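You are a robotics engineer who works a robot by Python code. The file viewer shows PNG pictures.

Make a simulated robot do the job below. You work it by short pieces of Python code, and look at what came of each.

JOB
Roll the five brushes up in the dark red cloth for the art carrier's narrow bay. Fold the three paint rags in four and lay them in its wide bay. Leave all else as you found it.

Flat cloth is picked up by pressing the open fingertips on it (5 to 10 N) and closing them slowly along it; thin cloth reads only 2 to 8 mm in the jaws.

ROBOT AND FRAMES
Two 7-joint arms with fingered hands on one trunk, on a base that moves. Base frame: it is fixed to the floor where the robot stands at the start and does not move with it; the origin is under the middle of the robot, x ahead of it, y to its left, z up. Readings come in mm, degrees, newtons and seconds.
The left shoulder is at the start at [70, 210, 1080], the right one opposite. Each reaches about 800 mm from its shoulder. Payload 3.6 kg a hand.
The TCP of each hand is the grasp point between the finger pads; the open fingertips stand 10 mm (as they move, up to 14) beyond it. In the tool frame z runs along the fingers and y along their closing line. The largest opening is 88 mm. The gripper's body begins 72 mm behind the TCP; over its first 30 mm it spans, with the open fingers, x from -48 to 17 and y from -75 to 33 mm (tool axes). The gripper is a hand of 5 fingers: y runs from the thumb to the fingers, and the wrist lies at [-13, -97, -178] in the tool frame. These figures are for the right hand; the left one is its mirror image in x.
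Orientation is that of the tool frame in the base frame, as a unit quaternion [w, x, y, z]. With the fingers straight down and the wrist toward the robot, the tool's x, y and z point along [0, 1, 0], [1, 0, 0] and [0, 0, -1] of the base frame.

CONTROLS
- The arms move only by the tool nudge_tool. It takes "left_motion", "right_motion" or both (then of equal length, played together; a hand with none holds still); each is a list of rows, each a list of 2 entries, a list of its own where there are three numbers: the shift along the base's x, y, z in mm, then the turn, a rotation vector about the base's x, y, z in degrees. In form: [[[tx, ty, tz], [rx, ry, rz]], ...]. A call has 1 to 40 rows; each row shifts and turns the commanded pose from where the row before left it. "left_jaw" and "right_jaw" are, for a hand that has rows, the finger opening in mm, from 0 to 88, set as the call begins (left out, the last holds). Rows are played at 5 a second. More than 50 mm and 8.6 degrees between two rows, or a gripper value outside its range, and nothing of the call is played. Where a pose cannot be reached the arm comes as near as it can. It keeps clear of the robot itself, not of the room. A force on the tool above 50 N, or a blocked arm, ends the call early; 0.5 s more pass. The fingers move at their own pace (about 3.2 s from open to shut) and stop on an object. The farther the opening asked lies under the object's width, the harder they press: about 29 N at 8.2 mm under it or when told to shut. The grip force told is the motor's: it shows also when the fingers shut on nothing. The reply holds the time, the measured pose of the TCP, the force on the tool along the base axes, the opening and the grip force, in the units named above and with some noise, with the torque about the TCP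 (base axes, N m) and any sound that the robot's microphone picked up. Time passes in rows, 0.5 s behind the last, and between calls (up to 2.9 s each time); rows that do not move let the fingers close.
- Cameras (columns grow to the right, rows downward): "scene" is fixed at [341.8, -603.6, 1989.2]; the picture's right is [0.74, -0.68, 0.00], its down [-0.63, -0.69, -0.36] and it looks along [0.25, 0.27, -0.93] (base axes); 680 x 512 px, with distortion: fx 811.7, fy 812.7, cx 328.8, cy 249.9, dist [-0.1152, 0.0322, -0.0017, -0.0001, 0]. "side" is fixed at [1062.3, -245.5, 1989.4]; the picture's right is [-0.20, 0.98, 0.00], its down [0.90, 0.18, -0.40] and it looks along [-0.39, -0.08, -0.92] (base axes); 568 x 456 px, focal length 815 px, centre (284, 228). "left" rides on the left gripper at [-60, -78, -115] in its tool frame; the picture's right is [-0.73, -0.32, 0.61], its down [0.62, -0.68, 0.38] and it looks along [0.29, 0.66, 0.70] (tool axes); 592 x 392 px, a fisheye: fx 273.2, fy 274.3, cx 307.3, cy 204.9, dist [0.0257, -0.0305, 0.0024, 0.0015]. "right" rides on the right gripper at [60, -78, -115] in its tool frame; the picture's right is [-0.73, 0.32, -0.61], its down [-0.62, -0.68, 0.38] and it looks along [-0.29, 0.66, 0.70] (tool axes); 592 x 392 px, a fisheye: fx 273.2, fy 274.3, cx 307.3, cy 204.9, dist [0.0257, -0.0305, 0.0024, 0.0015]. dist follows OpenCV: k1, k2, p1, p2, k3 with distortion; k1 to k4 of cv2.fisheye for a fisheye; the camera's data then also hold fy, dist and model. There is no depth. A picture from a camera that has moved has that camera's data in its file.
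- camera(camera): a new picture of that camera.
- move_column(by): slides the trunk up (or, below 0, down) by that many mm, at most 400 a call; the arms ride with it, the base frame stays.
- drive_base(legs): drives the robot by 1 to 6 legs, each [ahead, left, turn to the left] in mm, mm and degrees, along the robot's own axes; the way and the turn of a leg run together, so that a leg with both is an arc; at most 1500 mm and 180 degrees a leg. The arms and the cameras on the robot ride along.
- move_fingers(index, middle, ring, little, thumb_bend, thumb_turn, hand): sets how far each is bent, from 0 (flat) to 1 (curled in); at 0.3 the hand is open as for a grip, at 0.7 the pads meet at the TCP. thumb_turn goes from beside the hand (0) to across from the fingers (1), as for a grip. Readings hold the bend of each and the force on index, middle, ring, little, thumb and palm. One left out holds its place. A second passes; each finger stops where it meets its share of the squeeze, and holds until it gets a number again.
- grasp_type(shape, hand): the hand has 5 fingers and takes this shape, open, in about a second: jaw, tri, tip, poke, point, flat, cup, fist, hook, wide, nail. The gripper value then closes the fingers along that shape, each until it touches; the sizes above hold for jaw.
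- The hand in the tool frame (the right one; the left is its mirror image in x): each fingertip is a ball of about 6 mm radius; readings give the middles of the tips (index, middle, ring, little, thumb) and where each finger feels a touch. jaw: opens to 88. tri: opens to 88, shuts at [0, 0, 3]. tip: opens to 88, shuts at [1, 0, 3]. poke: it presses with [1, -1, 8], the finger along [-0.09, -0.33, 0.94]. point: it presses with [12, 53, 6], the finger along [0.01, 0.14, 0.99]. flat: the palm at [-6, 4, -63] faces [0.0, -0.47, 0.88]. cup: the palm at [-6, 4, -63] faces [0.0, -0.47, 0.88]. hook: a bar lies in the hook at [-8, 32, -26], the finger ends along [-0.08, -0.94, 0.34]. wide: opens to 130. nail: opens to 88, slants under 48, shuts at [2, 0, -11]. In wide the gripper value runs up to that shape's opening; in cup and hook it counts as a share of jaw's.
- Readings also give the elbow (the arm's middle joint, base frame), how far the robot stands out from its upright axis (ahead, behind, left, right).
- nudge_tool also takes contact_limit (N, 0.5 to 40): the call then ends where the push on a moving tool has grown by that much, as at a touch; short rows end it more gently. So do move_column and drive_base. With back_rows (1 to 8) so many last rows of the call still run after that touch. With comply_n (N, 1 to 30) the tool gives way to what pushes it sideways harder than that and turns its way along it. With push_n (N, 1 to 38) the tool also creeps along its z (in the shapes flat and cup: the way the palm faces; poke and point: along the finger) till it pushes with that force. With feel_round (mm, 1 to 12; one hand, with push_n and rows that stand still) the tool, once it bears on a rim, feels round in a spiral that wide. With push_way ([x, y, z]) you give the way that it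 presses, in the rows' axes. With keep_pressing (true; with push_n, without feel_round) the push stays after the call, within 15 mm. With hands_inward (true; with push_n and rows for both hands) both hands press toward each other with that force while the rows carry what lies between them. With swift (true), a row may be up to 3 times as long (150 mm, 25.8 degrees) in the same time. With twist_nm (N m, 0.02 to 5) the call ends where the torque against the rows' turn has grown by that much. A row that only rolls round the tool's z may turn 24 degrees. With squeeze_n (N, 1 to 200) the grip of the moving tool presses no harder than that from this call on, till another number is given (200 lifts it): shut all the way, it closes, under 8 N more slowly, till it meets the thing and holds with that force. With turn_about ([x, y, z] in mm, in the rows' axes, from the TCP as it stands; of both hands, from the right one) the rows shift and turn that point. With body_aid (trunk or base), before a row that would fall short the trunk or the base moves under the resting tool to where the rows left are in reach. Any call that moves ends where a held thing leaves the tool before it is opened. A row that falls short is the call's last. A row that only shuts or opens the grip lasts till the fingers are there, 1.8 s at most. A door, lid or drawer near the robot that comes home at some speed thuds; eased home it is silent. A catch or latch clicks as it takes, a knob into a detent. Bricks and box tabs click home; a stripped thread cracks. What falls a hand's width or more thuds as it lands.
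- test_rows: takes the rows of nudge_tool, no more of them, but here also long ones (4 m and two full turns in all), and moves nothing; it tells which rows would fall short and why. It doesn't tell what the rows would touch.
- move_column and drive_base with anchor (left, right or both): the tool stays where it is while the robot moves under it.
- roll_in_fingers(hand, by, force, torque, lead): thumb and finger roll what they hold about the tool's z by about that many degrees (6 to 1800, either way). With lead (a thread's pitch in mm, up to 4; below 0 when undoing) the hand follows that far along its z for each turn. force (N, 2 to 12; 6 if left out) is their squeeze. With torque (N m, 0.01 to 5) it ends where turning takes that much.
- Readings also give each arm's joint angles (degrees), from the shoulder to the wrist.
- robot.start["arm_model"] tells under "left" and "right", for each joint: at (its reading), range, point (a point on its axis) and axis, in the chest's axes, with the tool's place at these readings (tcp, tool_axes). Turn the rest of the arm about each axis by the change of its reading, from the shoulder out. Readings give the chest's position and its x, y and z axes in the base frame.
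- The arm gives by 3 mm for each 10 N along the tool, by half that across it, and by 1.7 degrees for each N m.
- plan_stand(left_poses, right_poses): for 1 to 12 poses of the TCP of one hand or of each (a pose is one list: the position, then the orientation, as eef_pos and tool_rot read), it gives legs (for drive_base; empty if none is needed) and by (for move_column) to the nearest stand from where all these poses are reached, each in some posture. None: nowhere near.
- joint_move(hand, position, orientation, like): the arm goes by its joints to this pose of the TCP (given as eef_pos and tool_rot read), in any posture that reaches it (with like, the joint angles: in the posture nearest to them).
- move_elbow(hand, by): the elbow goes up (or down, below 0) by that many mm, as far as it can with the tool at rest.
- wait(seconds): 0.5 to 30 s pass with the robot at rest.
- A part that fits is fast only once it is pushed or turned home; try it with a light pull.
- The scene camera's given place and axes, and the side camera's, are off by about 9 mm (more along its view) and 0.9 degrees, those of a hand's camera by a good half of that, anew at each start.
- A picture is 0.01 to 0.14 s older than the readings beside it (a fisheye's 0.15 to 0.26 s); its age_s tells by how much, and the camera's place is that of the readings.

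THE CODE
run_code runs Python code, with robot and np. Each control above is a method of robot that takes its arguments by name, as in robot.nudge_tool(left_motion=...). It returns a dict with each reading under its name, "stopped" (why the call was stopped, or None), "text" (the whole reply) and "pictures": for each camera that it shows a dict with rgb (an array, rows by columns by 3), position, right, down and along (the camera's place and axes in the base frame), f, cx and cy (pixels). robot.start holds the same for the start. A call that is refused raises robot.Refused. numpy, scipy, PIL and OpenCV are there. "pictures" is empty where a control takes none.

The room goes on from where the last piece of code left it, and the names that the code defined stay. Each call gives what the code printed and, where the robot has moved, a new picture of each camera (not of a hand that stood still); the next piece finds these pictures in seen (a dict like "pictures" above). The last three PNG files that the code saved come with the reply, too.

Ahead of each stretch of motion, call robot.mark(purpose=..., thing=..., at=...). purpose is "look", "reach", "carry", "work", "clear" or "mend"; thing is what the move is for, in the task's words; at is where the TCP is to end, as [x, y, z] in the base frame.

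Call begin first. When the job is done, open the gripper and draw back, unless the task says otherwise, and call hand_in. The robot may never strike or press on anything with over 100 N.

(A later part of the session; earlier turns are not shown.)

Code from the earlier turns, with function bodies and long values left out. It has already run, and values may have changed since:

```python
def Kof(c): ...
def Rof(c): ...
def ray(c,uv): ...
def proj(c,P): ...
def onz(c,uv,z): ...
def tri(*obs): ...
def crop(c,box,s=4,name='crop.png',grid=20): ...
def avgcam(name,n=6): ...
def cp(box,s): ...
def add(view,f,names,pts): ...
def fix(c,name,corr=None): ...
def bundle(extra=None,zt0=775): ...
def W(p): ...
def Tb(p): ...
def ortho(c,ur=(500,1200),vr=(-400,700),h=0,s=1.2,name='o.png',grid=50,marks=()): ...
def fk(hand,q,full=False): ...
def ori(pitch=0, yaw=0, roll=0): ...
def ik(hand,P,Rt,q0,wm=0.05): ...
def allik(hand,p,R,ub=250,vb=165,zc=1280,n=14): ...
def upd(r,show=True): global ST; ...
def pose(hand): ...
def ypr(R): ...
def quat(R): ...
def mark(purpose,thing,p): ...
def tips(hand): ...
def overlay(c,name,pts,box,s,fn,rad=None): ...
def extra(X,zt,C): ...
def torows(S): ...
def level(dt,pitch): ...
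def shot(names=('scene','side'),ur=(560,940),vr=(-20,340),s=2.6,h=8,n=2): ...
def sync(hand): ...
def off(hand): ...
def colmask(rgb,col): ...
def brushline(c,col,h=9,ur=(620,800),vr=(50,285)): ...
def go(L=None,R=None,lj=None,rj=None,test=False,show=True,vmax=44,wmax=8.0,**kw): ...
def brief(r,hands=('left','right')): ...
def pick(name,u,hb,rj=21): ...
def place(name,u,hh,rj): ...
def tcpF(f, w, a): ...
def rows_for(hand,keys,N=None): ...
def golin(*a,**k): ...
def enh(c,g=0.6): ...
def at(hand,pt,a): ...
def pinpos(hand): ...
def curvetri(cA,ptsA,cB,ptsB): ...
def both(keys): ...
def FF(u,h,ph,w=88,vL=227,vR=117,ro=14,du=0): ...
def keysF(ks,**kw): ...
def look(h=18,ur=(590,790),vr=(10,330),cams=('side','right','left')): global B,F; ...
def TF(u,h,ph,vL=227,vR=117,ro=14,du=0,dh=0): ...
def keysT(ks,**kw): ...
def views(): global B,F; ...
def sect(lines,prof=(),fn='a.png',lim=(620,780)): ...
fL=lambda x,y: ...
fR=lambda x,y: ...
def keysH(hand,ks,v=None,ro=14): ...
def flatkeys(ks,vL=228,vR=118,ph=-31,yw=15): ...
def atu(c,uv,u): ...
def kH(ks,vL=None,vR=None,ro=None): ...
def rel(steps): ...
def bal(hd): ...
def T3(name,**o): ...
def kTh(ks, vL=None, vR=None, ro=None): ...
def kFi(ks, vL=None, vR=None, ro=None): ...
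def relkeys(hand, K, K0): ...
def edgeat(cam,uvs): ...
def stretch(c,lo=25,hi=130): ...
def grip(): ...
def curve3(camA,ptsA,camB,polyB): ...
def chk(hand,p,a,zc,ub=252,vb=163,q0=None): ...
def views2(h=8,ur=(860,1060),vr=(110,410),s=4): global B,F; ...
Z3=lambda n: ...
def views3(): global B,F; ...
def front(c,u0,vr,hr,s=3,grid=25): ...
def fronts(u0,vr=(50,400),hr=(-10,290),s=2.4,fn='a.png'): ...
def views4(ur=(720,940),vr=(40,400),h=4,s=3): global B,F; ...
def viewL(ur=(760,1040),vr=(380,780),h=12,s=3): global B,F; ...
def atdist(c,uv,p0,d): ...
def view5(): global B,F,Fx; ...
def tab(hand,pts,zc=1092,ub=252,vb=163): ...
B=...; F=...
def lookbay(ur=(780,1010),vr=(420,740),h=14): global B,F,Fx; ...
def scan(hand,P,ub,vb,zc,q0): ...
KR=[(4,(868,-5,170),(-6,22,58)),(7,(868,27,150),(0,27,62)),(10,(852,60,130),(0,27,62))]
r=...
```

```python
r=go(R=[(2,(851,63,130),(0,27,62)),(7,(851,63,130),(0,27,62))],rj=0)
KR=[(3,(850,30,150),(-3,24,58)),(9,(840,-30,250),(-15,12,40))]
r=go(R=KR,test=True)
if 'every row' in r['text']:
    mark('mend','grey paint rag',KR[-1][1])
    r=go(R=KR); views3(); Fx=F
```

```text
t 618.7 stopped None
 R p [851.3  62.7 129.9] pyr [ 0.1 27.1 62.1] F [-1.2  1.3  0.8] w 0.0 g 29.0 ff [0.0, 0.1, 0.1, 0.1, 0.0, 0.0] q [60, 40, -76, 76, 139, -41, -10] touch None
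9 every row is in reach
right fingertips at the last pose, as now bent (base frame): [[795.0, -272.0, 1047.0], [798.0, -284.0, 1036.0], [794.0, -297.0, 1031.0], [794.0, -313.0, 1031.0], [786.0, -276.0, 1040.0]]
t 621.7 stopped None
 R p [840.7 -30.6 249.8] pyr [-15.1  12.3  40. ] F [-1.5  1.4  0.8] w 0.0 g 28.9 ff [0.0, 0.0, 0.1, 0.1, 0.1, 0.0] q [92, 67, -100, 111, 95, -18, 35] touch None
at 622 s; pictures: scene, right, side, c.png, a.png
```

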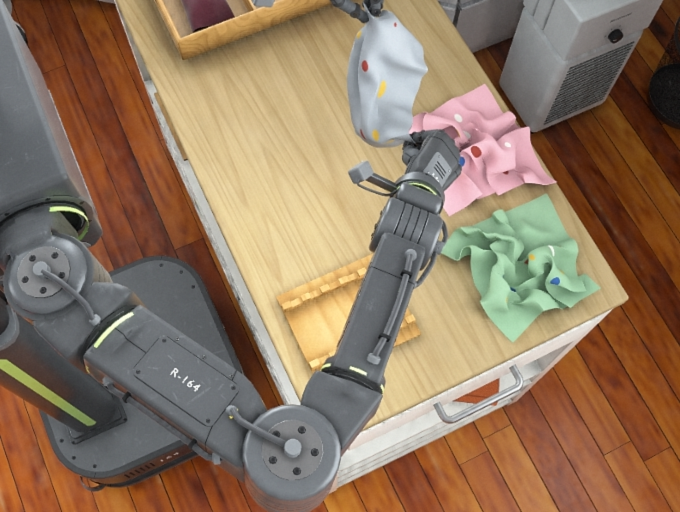

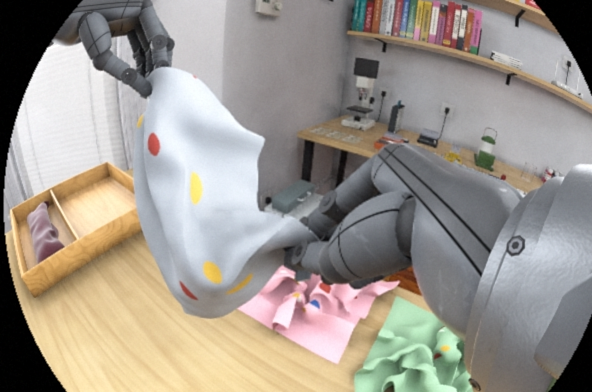

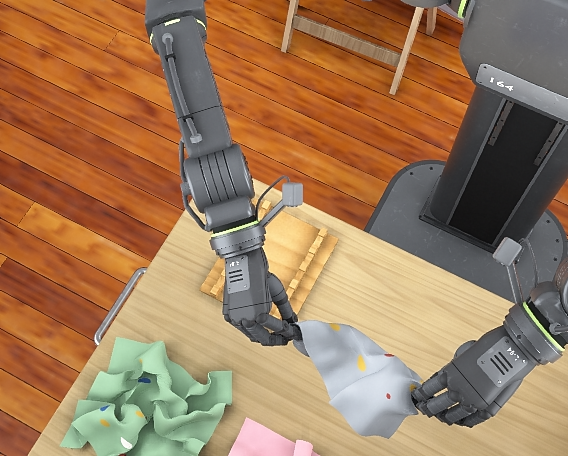

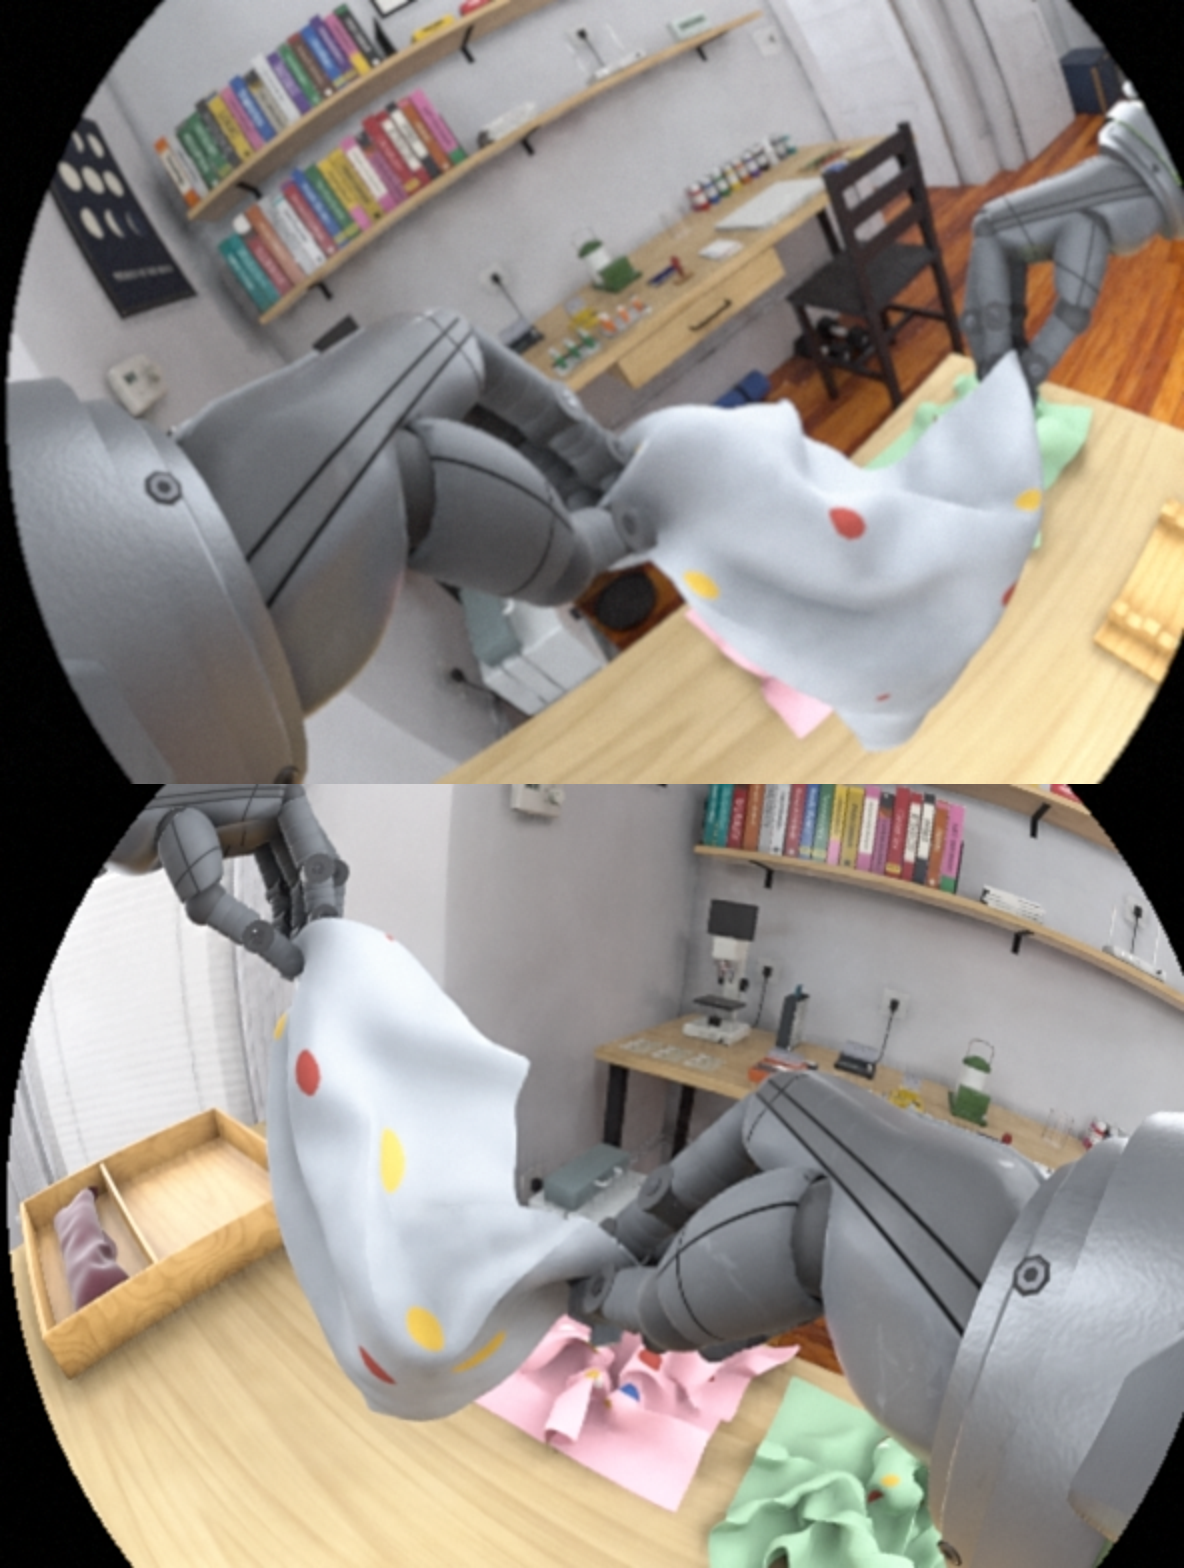

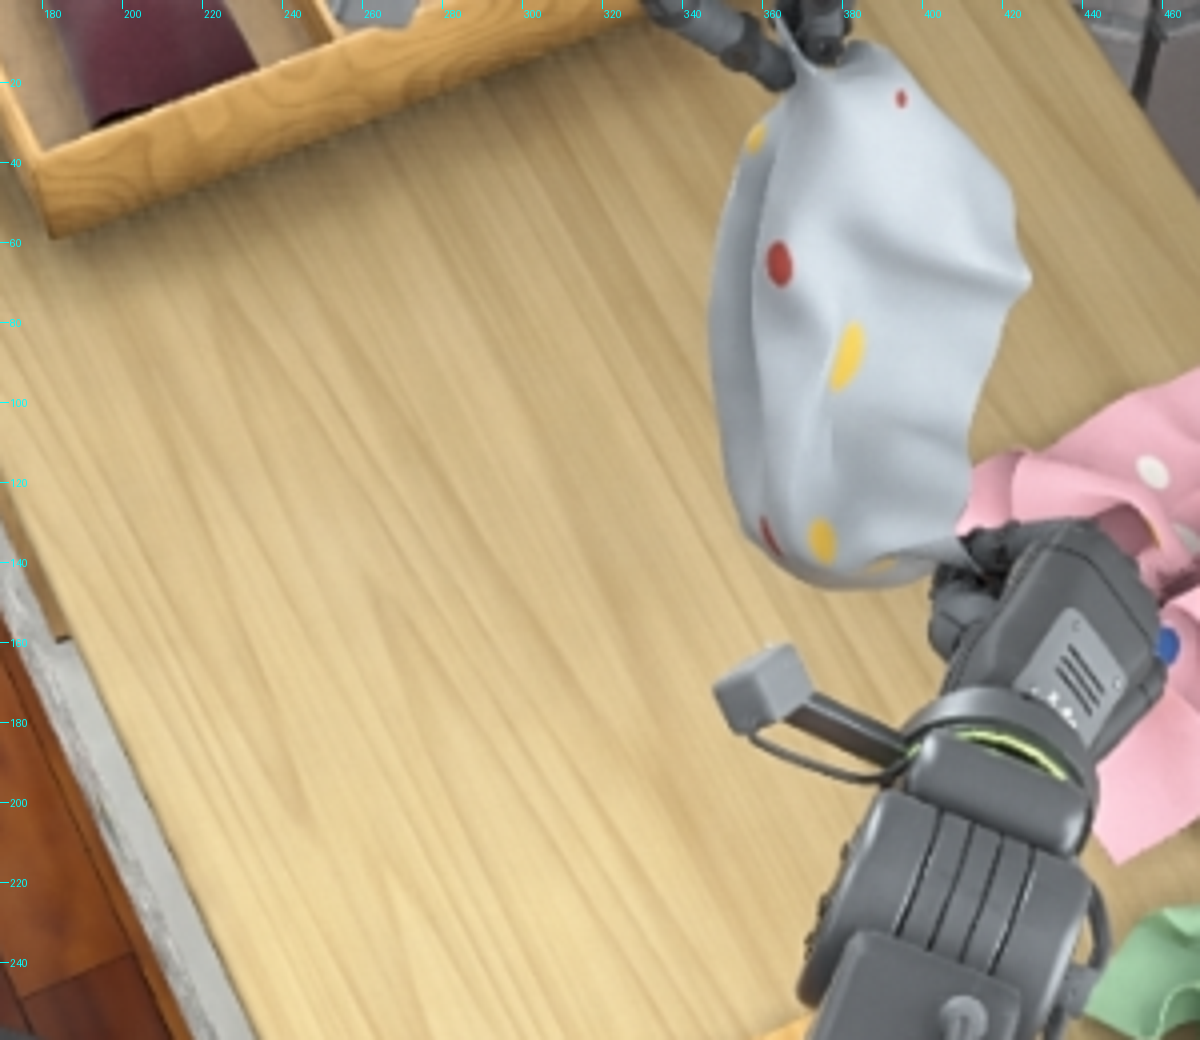

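```python
KL=[(4,(850,134,326),(-22,-15,-15)),(8,(845,215,300),(-20,-14,-30)),(15,(830,270,185),(-12,-12,-55))]
KR=[(4,(840,-32,310),(-20,10,36)),(9,(840,0,375),(-27,8,30)),(15,(840,70,410),(-30,6,25))]
r=go(L=KL,R=KR,test=True)
if 'every row' in r['text']:
    mark('mend','grey paint rag',KR[-1][1])
    r=go(L=KL,R=KR,lj=40); views3(); Fx=F
    crop(B['side'],(280,300,480,456),6,'b.png',20)
```

```text
15 every row is in reach
left fingertips at the last pose, as now bent (base frame): [[877.0, 2.0, 985.0], [881.0, 9.0, 975.0], [884.0, 20.0, 963.0], [894.0, 33.0, 959.0], [869.0, 11.0, 982.0]]
right fingertips at the last pose, as now bent (base frame): [[825.0, -177.0, 1206.0], [824.0, -192.0, 1199.0], [822.0, -204.0, 1196.0], [819.0, -220.0, 1200.0], [820.0, -181.0, 1201.0]]
t 626.3 stopped None
 L p [829.9 270.4 185.6] pyr [-12.  -12.3 -55. ] F [ 1.7 -2.8  0.8] w 39.6 g 0.1 ff [0.0, 0.0, 0.0, 0.1, 0.1, 0.0] q [61, 65, -78, 103, 139, -19, -11] touch None
 R p [840.1  69.8 409.5] pyr [-30.1   6.2  25. ] F [-2.3 -0.1  0.6] w 0.0 g 29.1 ff [0.0, 0.1, 0.1, 0.1, 0.0, 0.1] q [108, 50, -90, 122, 47, -52, 89] touch None
at 628 s; pictures: scene, right, left, side, c.png, a.png, b.png
```

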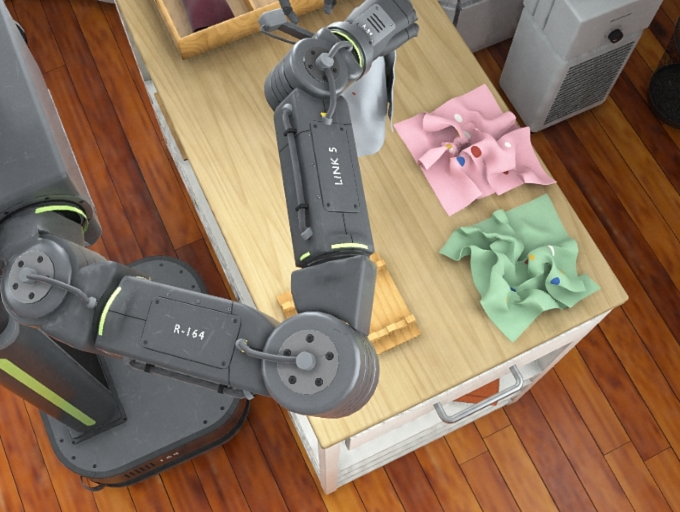

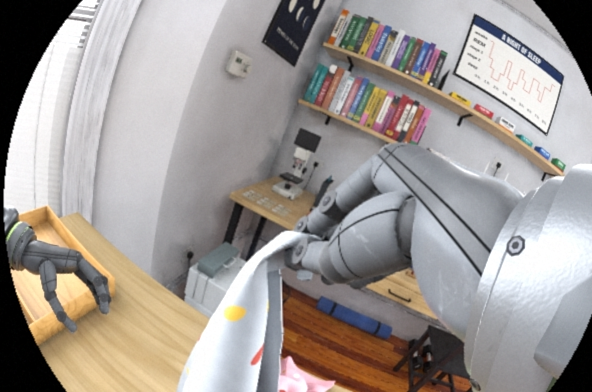

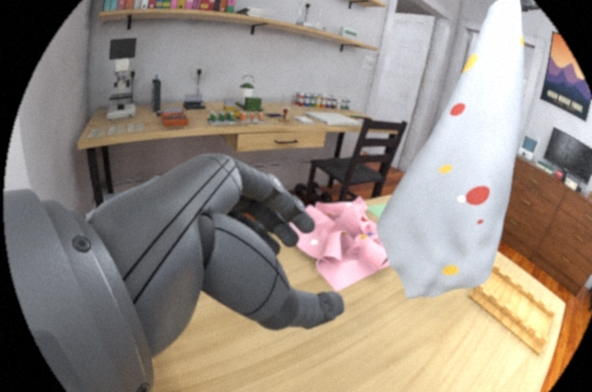

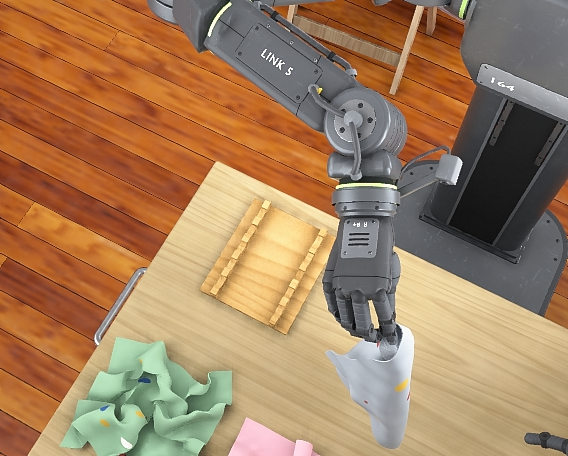

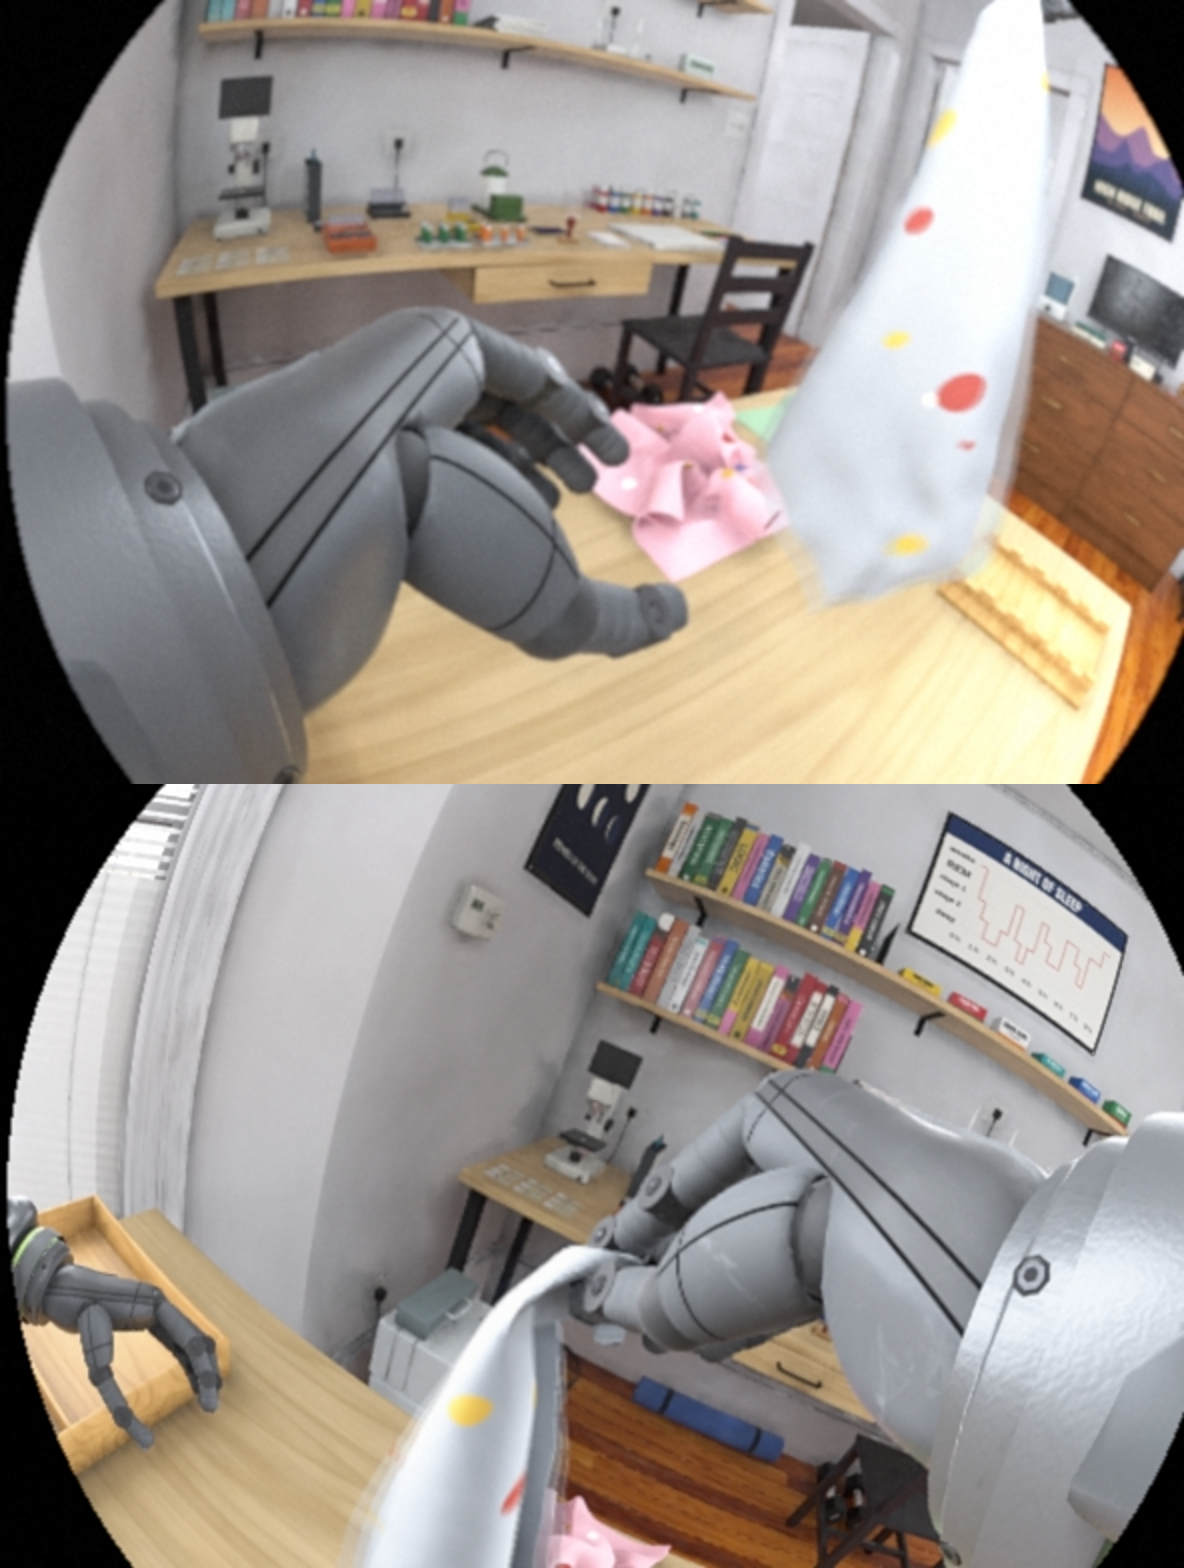

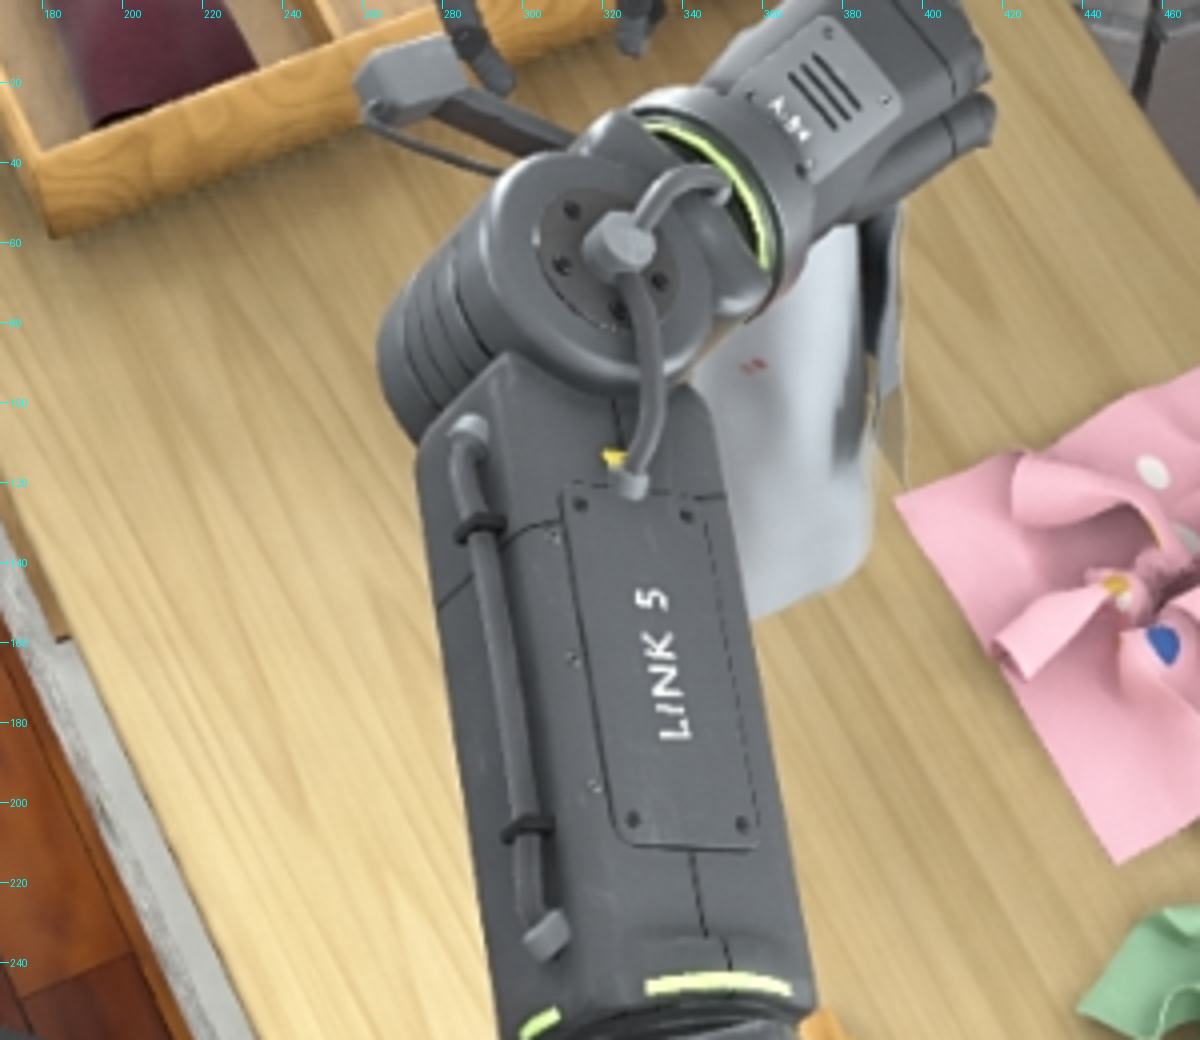

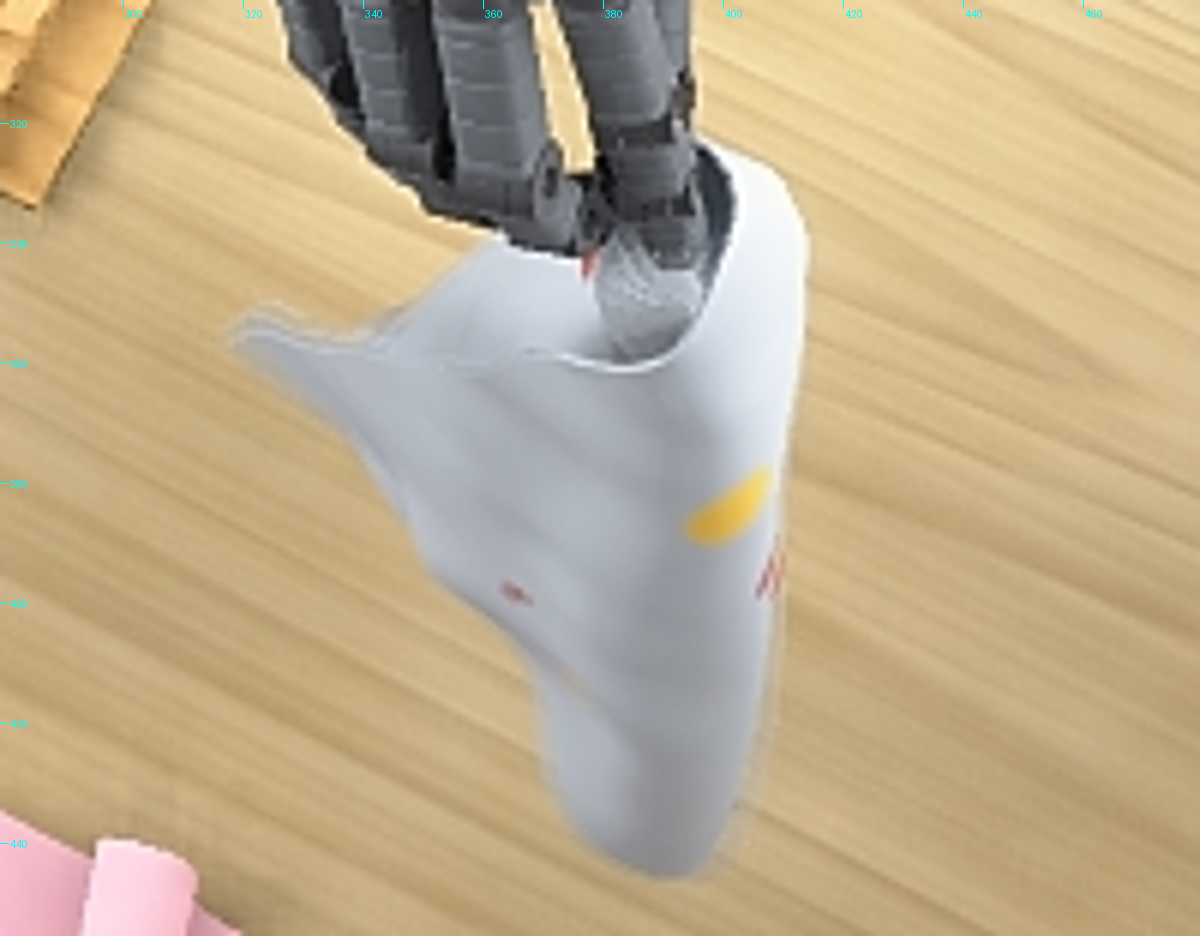

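```python
for i in range(8): robot.camera(camera='left')
B={k:avgcam(k,2) for k in ('left','right','scene','side')}; F={k:fix(B[k],k) for k in B}; Fx=F
crop(B['left'],(350,0,560,330),4,'a.png',20); crop(B['side'],(300,310,440,456),7,'b.png',10); crop(B['scene'],(320,40,420,170),8,'c.png',10)
```

```text
at 632 s; pictures: a.png, b.png, c.png
```

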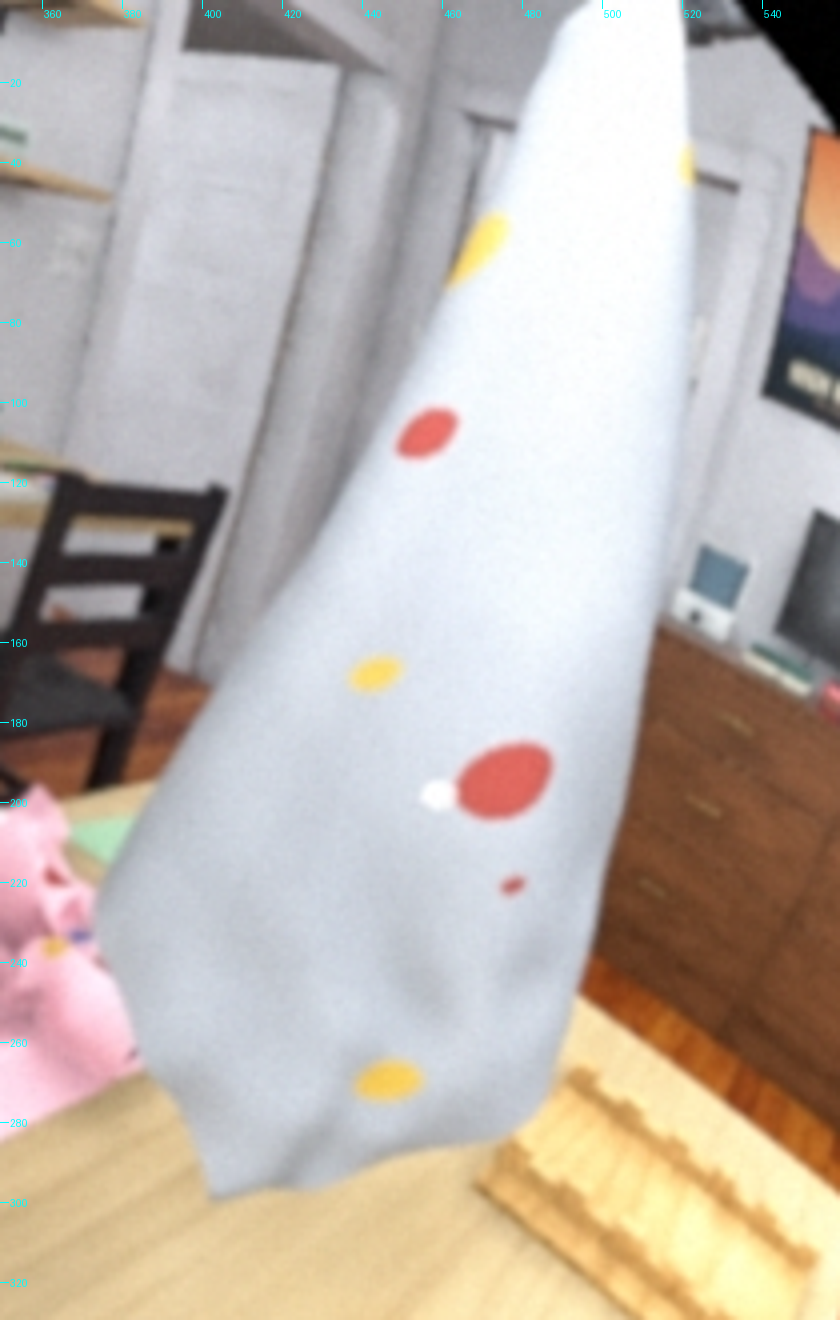

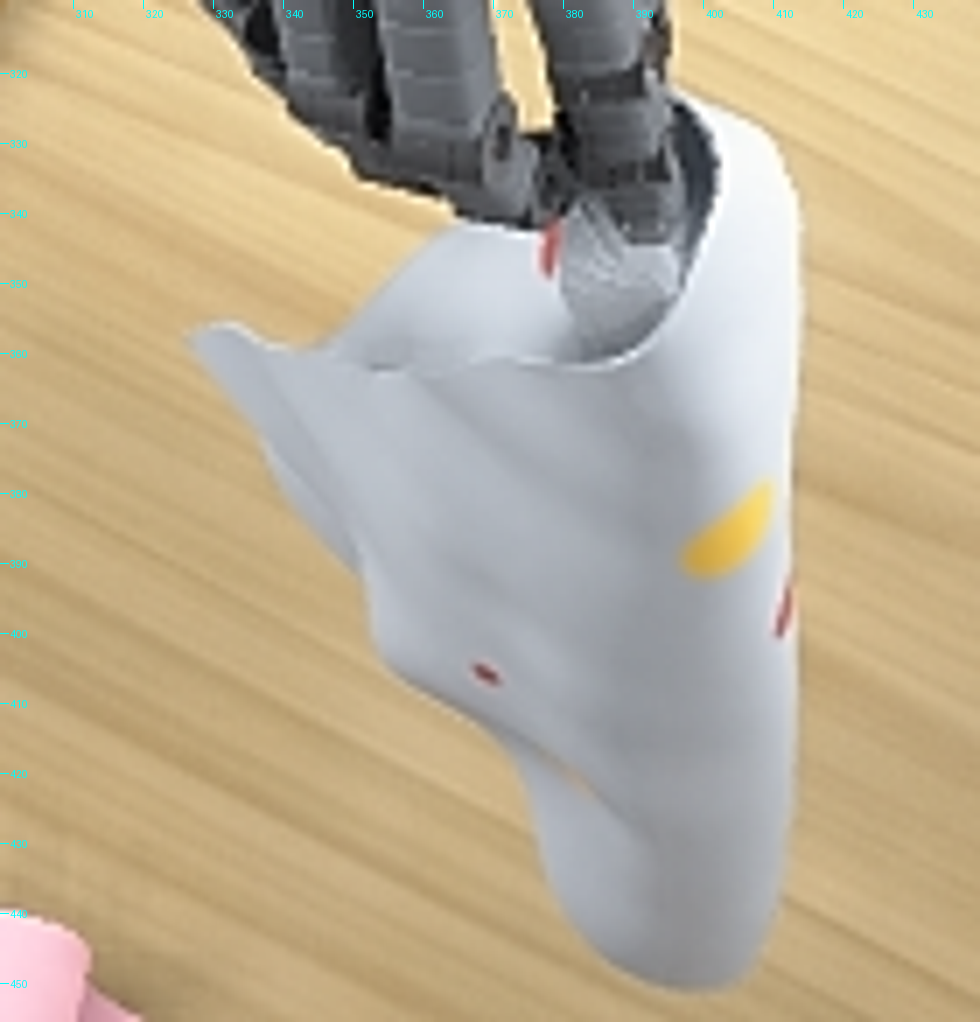

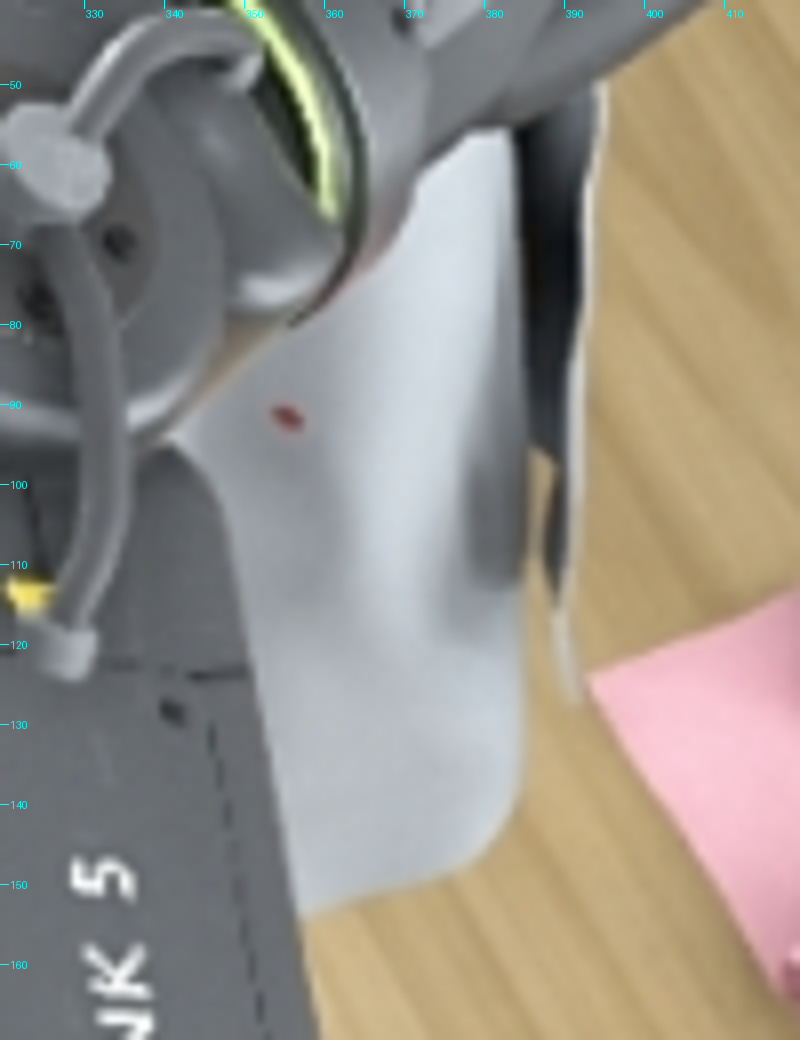

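```python
KL=[(6,(845,265,185),(-18,-50,-30)),(13,(850,215,180),(-25,-92,-8))]
KR=[(6,(808,70,410),(-30,48,16)),(13,(778,70,410),(-30,96,4))]
r=go(L=KL,R=KR,test=True)
if 'every row' in r['text']:
    mark('mend','grey paint rag',KR[-1][1])
    r=go(L=KL,R=KR)
    for i in range(8): robot.camera(camera='left')
    B={k:avgcam(k,2) for k in ('left','right','scene','side')}; F={k:fix(B[k],k) for k in B}; Fx=F
    crop(B['left'],(200,0,560,330),3,'a.png',20); crop(B['side'],(280,250,460,456),5,'b.png',10); crop(B['scene'],(260,20,440,200),6,'c.png',10)
```

```text
15 every row is in reach
left fingertips at the last pose, as now bent (base frame): [[862.0, -69.0, 985.0], [876.0, -74.0, 983.0], [888.0, -79.0, 984.0], [903.0, -81.0, 993.0], [883.0, -25.0, 963.0]]
right fingertips at the last pose, as now bent (base frame): [[759.0, -161.0, 1204.0], [774.0, -167.0, 1202.0], [786.0, -170.0, 1203.0], [799.0, -176.0, 1212.0], [763.0, -167.0, 1201.0]]
t 637.0 stopped None
 L p [850.2 214.6 180.9] pyr [-24.8 -92.1  -7.8] F [ 0.2 -0.8  1.2] w 39.6 g 0.1 ff [0.0, 0.0, 0.0, 0.1, 0.0, 0.1] q [70, 36, -70, 67, 132, -73, -72] touch None
 R p [778.8  68.8 409.8] pyr [-29.9  96.2   4. ] F [-0.3  0.7  0. ] w 0.0 g 28.8 ff [0.1, 0.0, 0.0, 0.0, 0.0, 0.0] q [92, 42, -69, 89, 143, -68, -49] touch None
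at 637 s; pictures: scene, right, left, side, a.png, b.png, c.png
```

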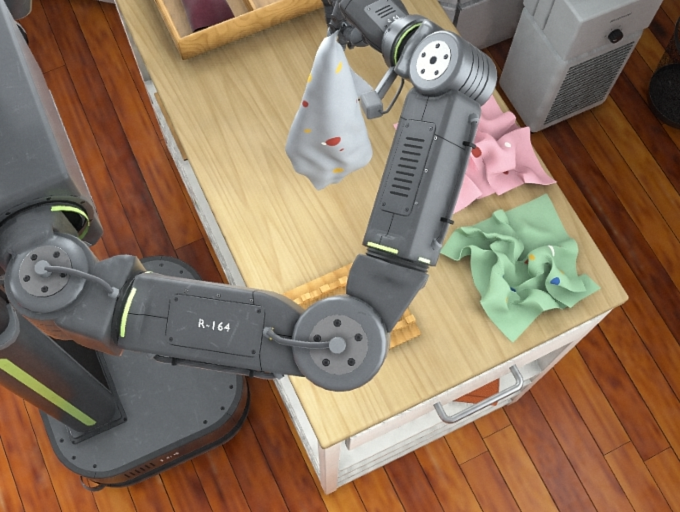

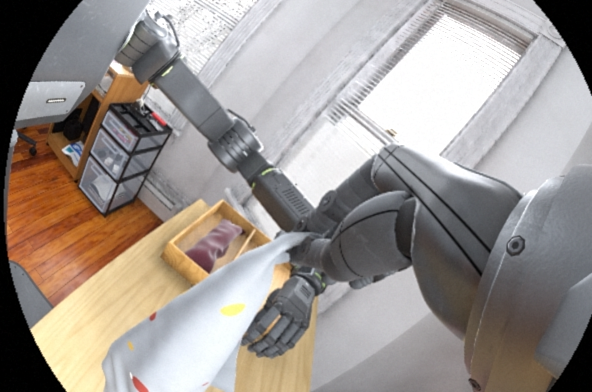

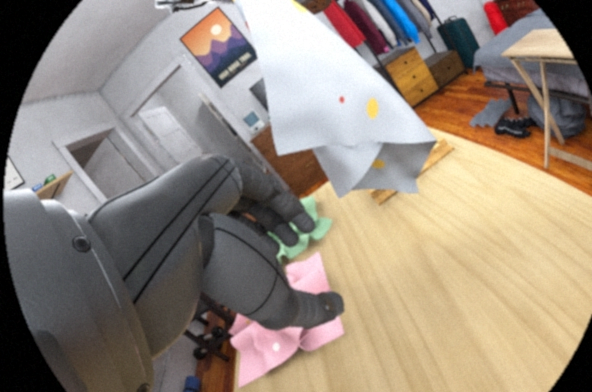

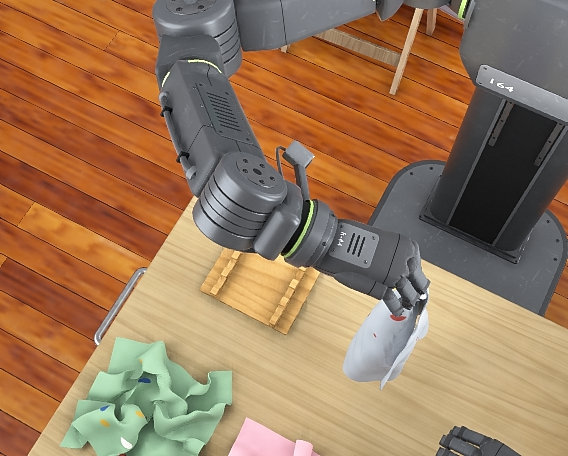

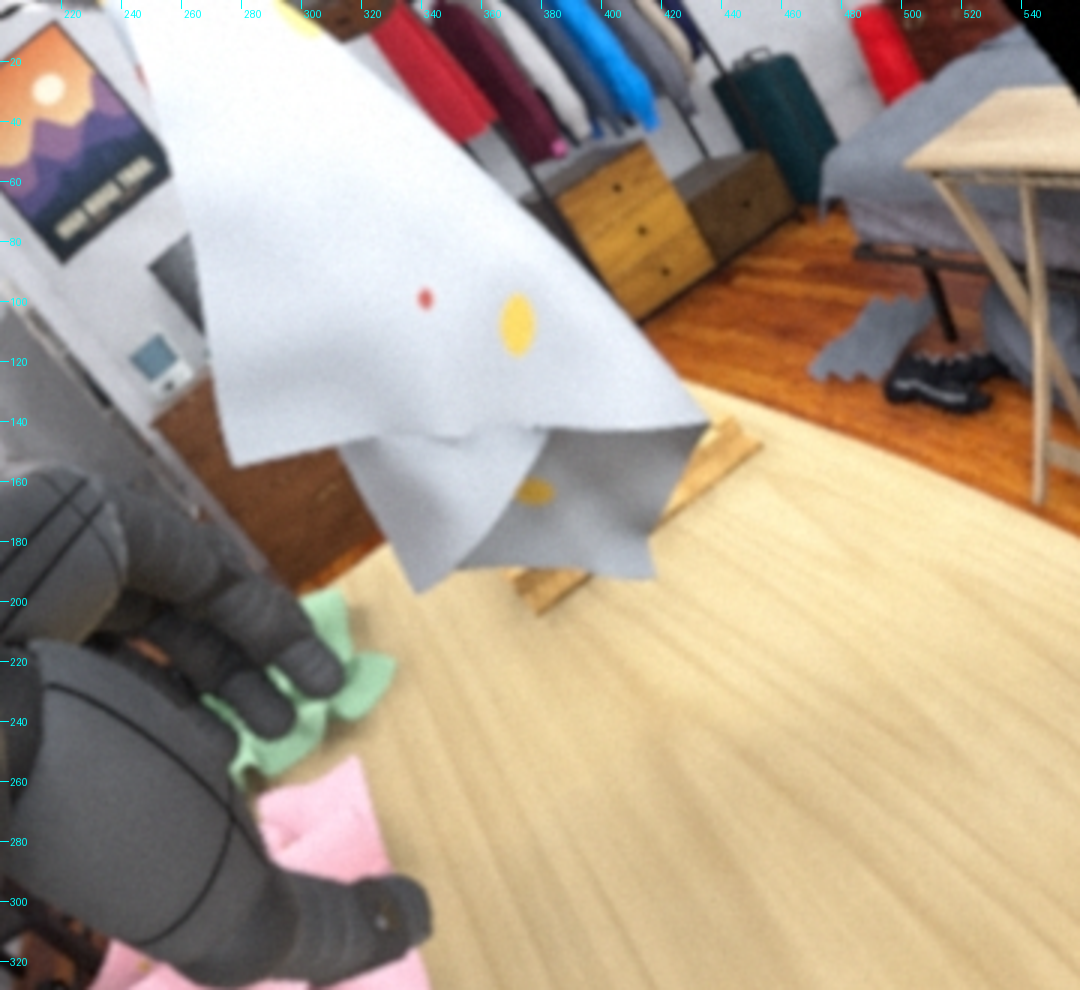

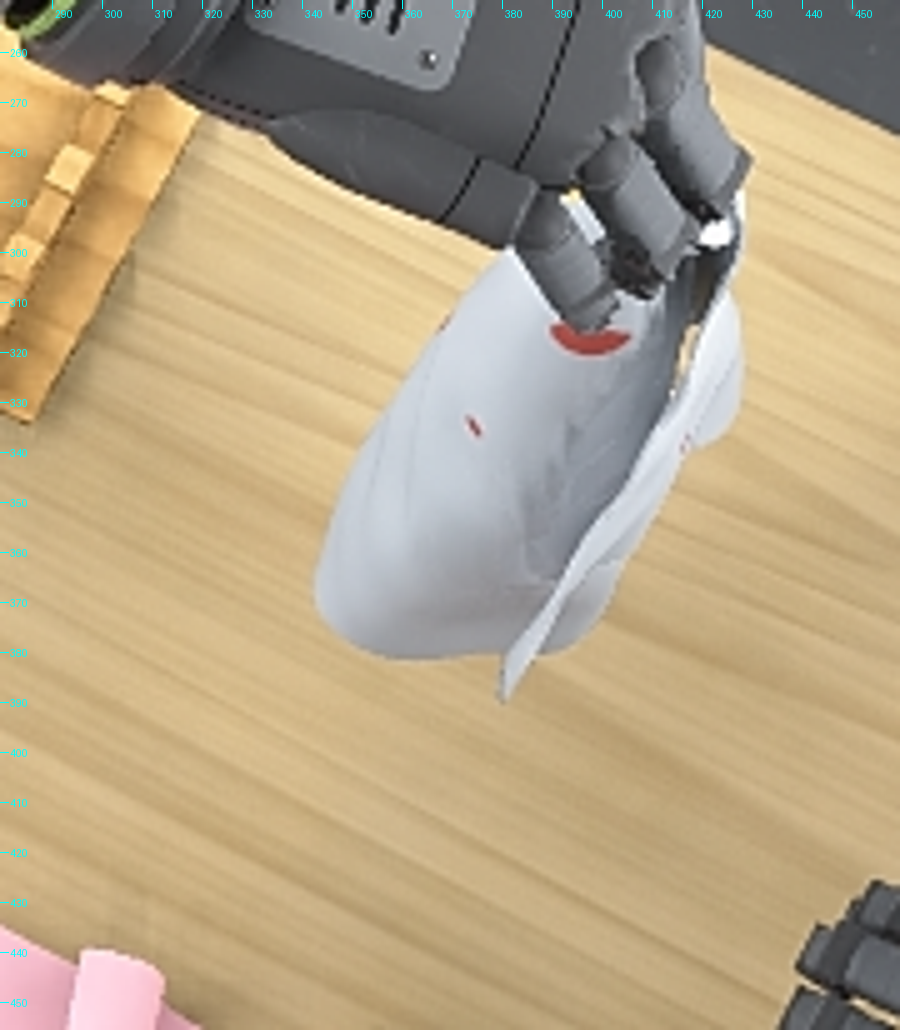

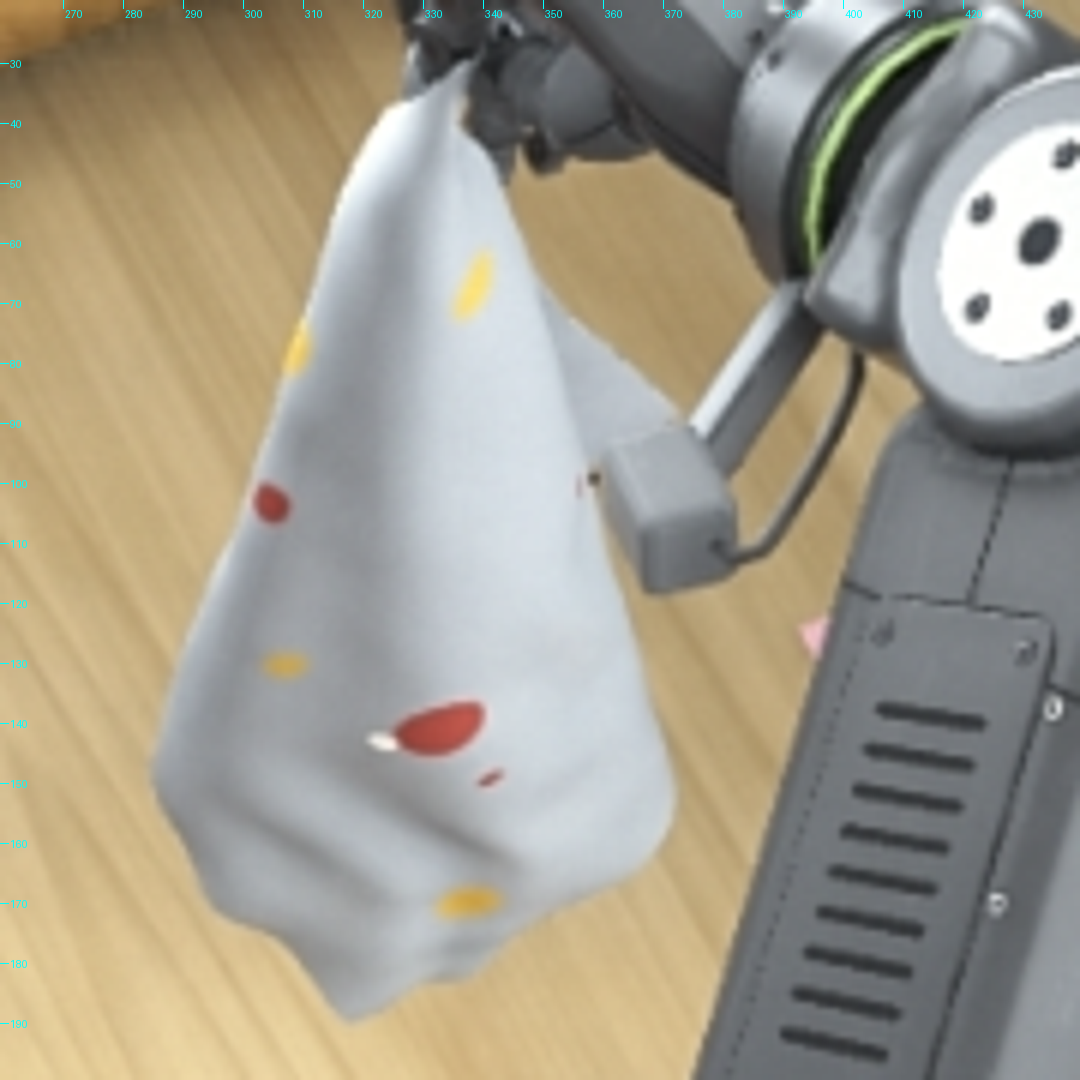

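```python
c0=T3('corner',left=(277.5,155),side=(380,390))
print(curve3('left',[(274,138),(269,108),(263,80),(256,52)],'side',[(380,390),(381,381),(389,369),(396,356),(404,346),(413,330),(418,315)]))
print(curve3('left',[(295,151),(313,148),(335,144)],'side',[(380,390),(385,380),(392,370),(400,360),(408,348),(416,338)]))
T3('smallred',left=(341.5,99),side=(416.5,338))
print(atdist(F['left'],(313,148),c0,34),atdist(F['left'],(269,108),c0,40))
```

```text
corner [842.8  88.1 215.1] [1.9, 1.9]
(274, 138) -> [383. 378.] [833.8  85.4 229.7] gap 0.2
(269, 108) -> [392. 364.] [820.1  87.4 254.3] gap 0.0
(263, 80) -> [400. 351.] [808.7  89.4 277.3] gap 0.2
(256, 52) -> [408. 338.] [798.2  91.4 300.7] gap 0.1
[[833.8  85.4 229.7]
 [820.1  87.4 254.3]
 [808.7  89.4 277.3]
 [798.2  91.4 300.7]]
(295, 151) -> [387. 378.] [825.9  89.3 208.7] gap 0.0
(313, 148) -> [392. 369.] [811.   91.4 201.2] gap 0.2
(335, 144) -> [401. 359.] [792.7  95.  192.7] gap 0.2
[[825.9  89.3 208.7]
 [811.   91.4 201.2]
 [792.7  95.  192.7]]
smallred [766.9 101.1 223.1] [1.6, 1.6]
[array([814.,  98., 201.]), array([814.,  85., 198.])] (array([823.,  86., 252.]), 'closest')
at 637 s; pictures: none, as the robot has not moved
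```

```python
KL=[(3,(868,160,212),(-14,-94,-8)),(6,(870,98,230),(-4,-95,-12)),(8,(850,88,228),(-2,-95,-18)),(11,(823,89,222),(0,-95,-24))]
r=go(L=KL,test=True)
if 'every row' in r['text']:
    mark('mend','grey paint rag',KL[-1][1])
    r=go(L=KL,lj=34); print(tips('left').round())
    B={k:avgcam(k,2) for k in ('left','right','scene','side')}; F={k:fix(B[k],k) for k in B}; Fx=F
    crop(B['left'],(200,60,480,360),4,'a.png',20); crop(B['side'],(320,300,460,456),6,'b.png',10)
```

```text
11 every row is in reach
left fingertips at the last pose, as now bent (base frame): [[797.0, -181.0, 1017.0], [810.0, -186.0, 1011.0], [821.0, -192.0, 1008.0], [836.0, -199.0, 1013.0], [822.0, -134.0, 1016.0]]
t 640.9 stopped None
 L p [823.2  89.8 222.9] pyr [  0.2 -94.8 -24. ] F [ 0.8 -0.6  0.4] w 35.0 g 0.0 ff [0.1, 0.1, 0.0, 0.0, 0.0, 0.0] q [94, 9, -102, 51, 143, -80, -51] touch None
[[816.  67. 222.]
 [830.  67. 215.]
 [842.  64. 212.]
 [859.  62. 217.]
 [824. 113. 221.]]
at 641 s; pictures: scene, left, side, a.png, b.png
```

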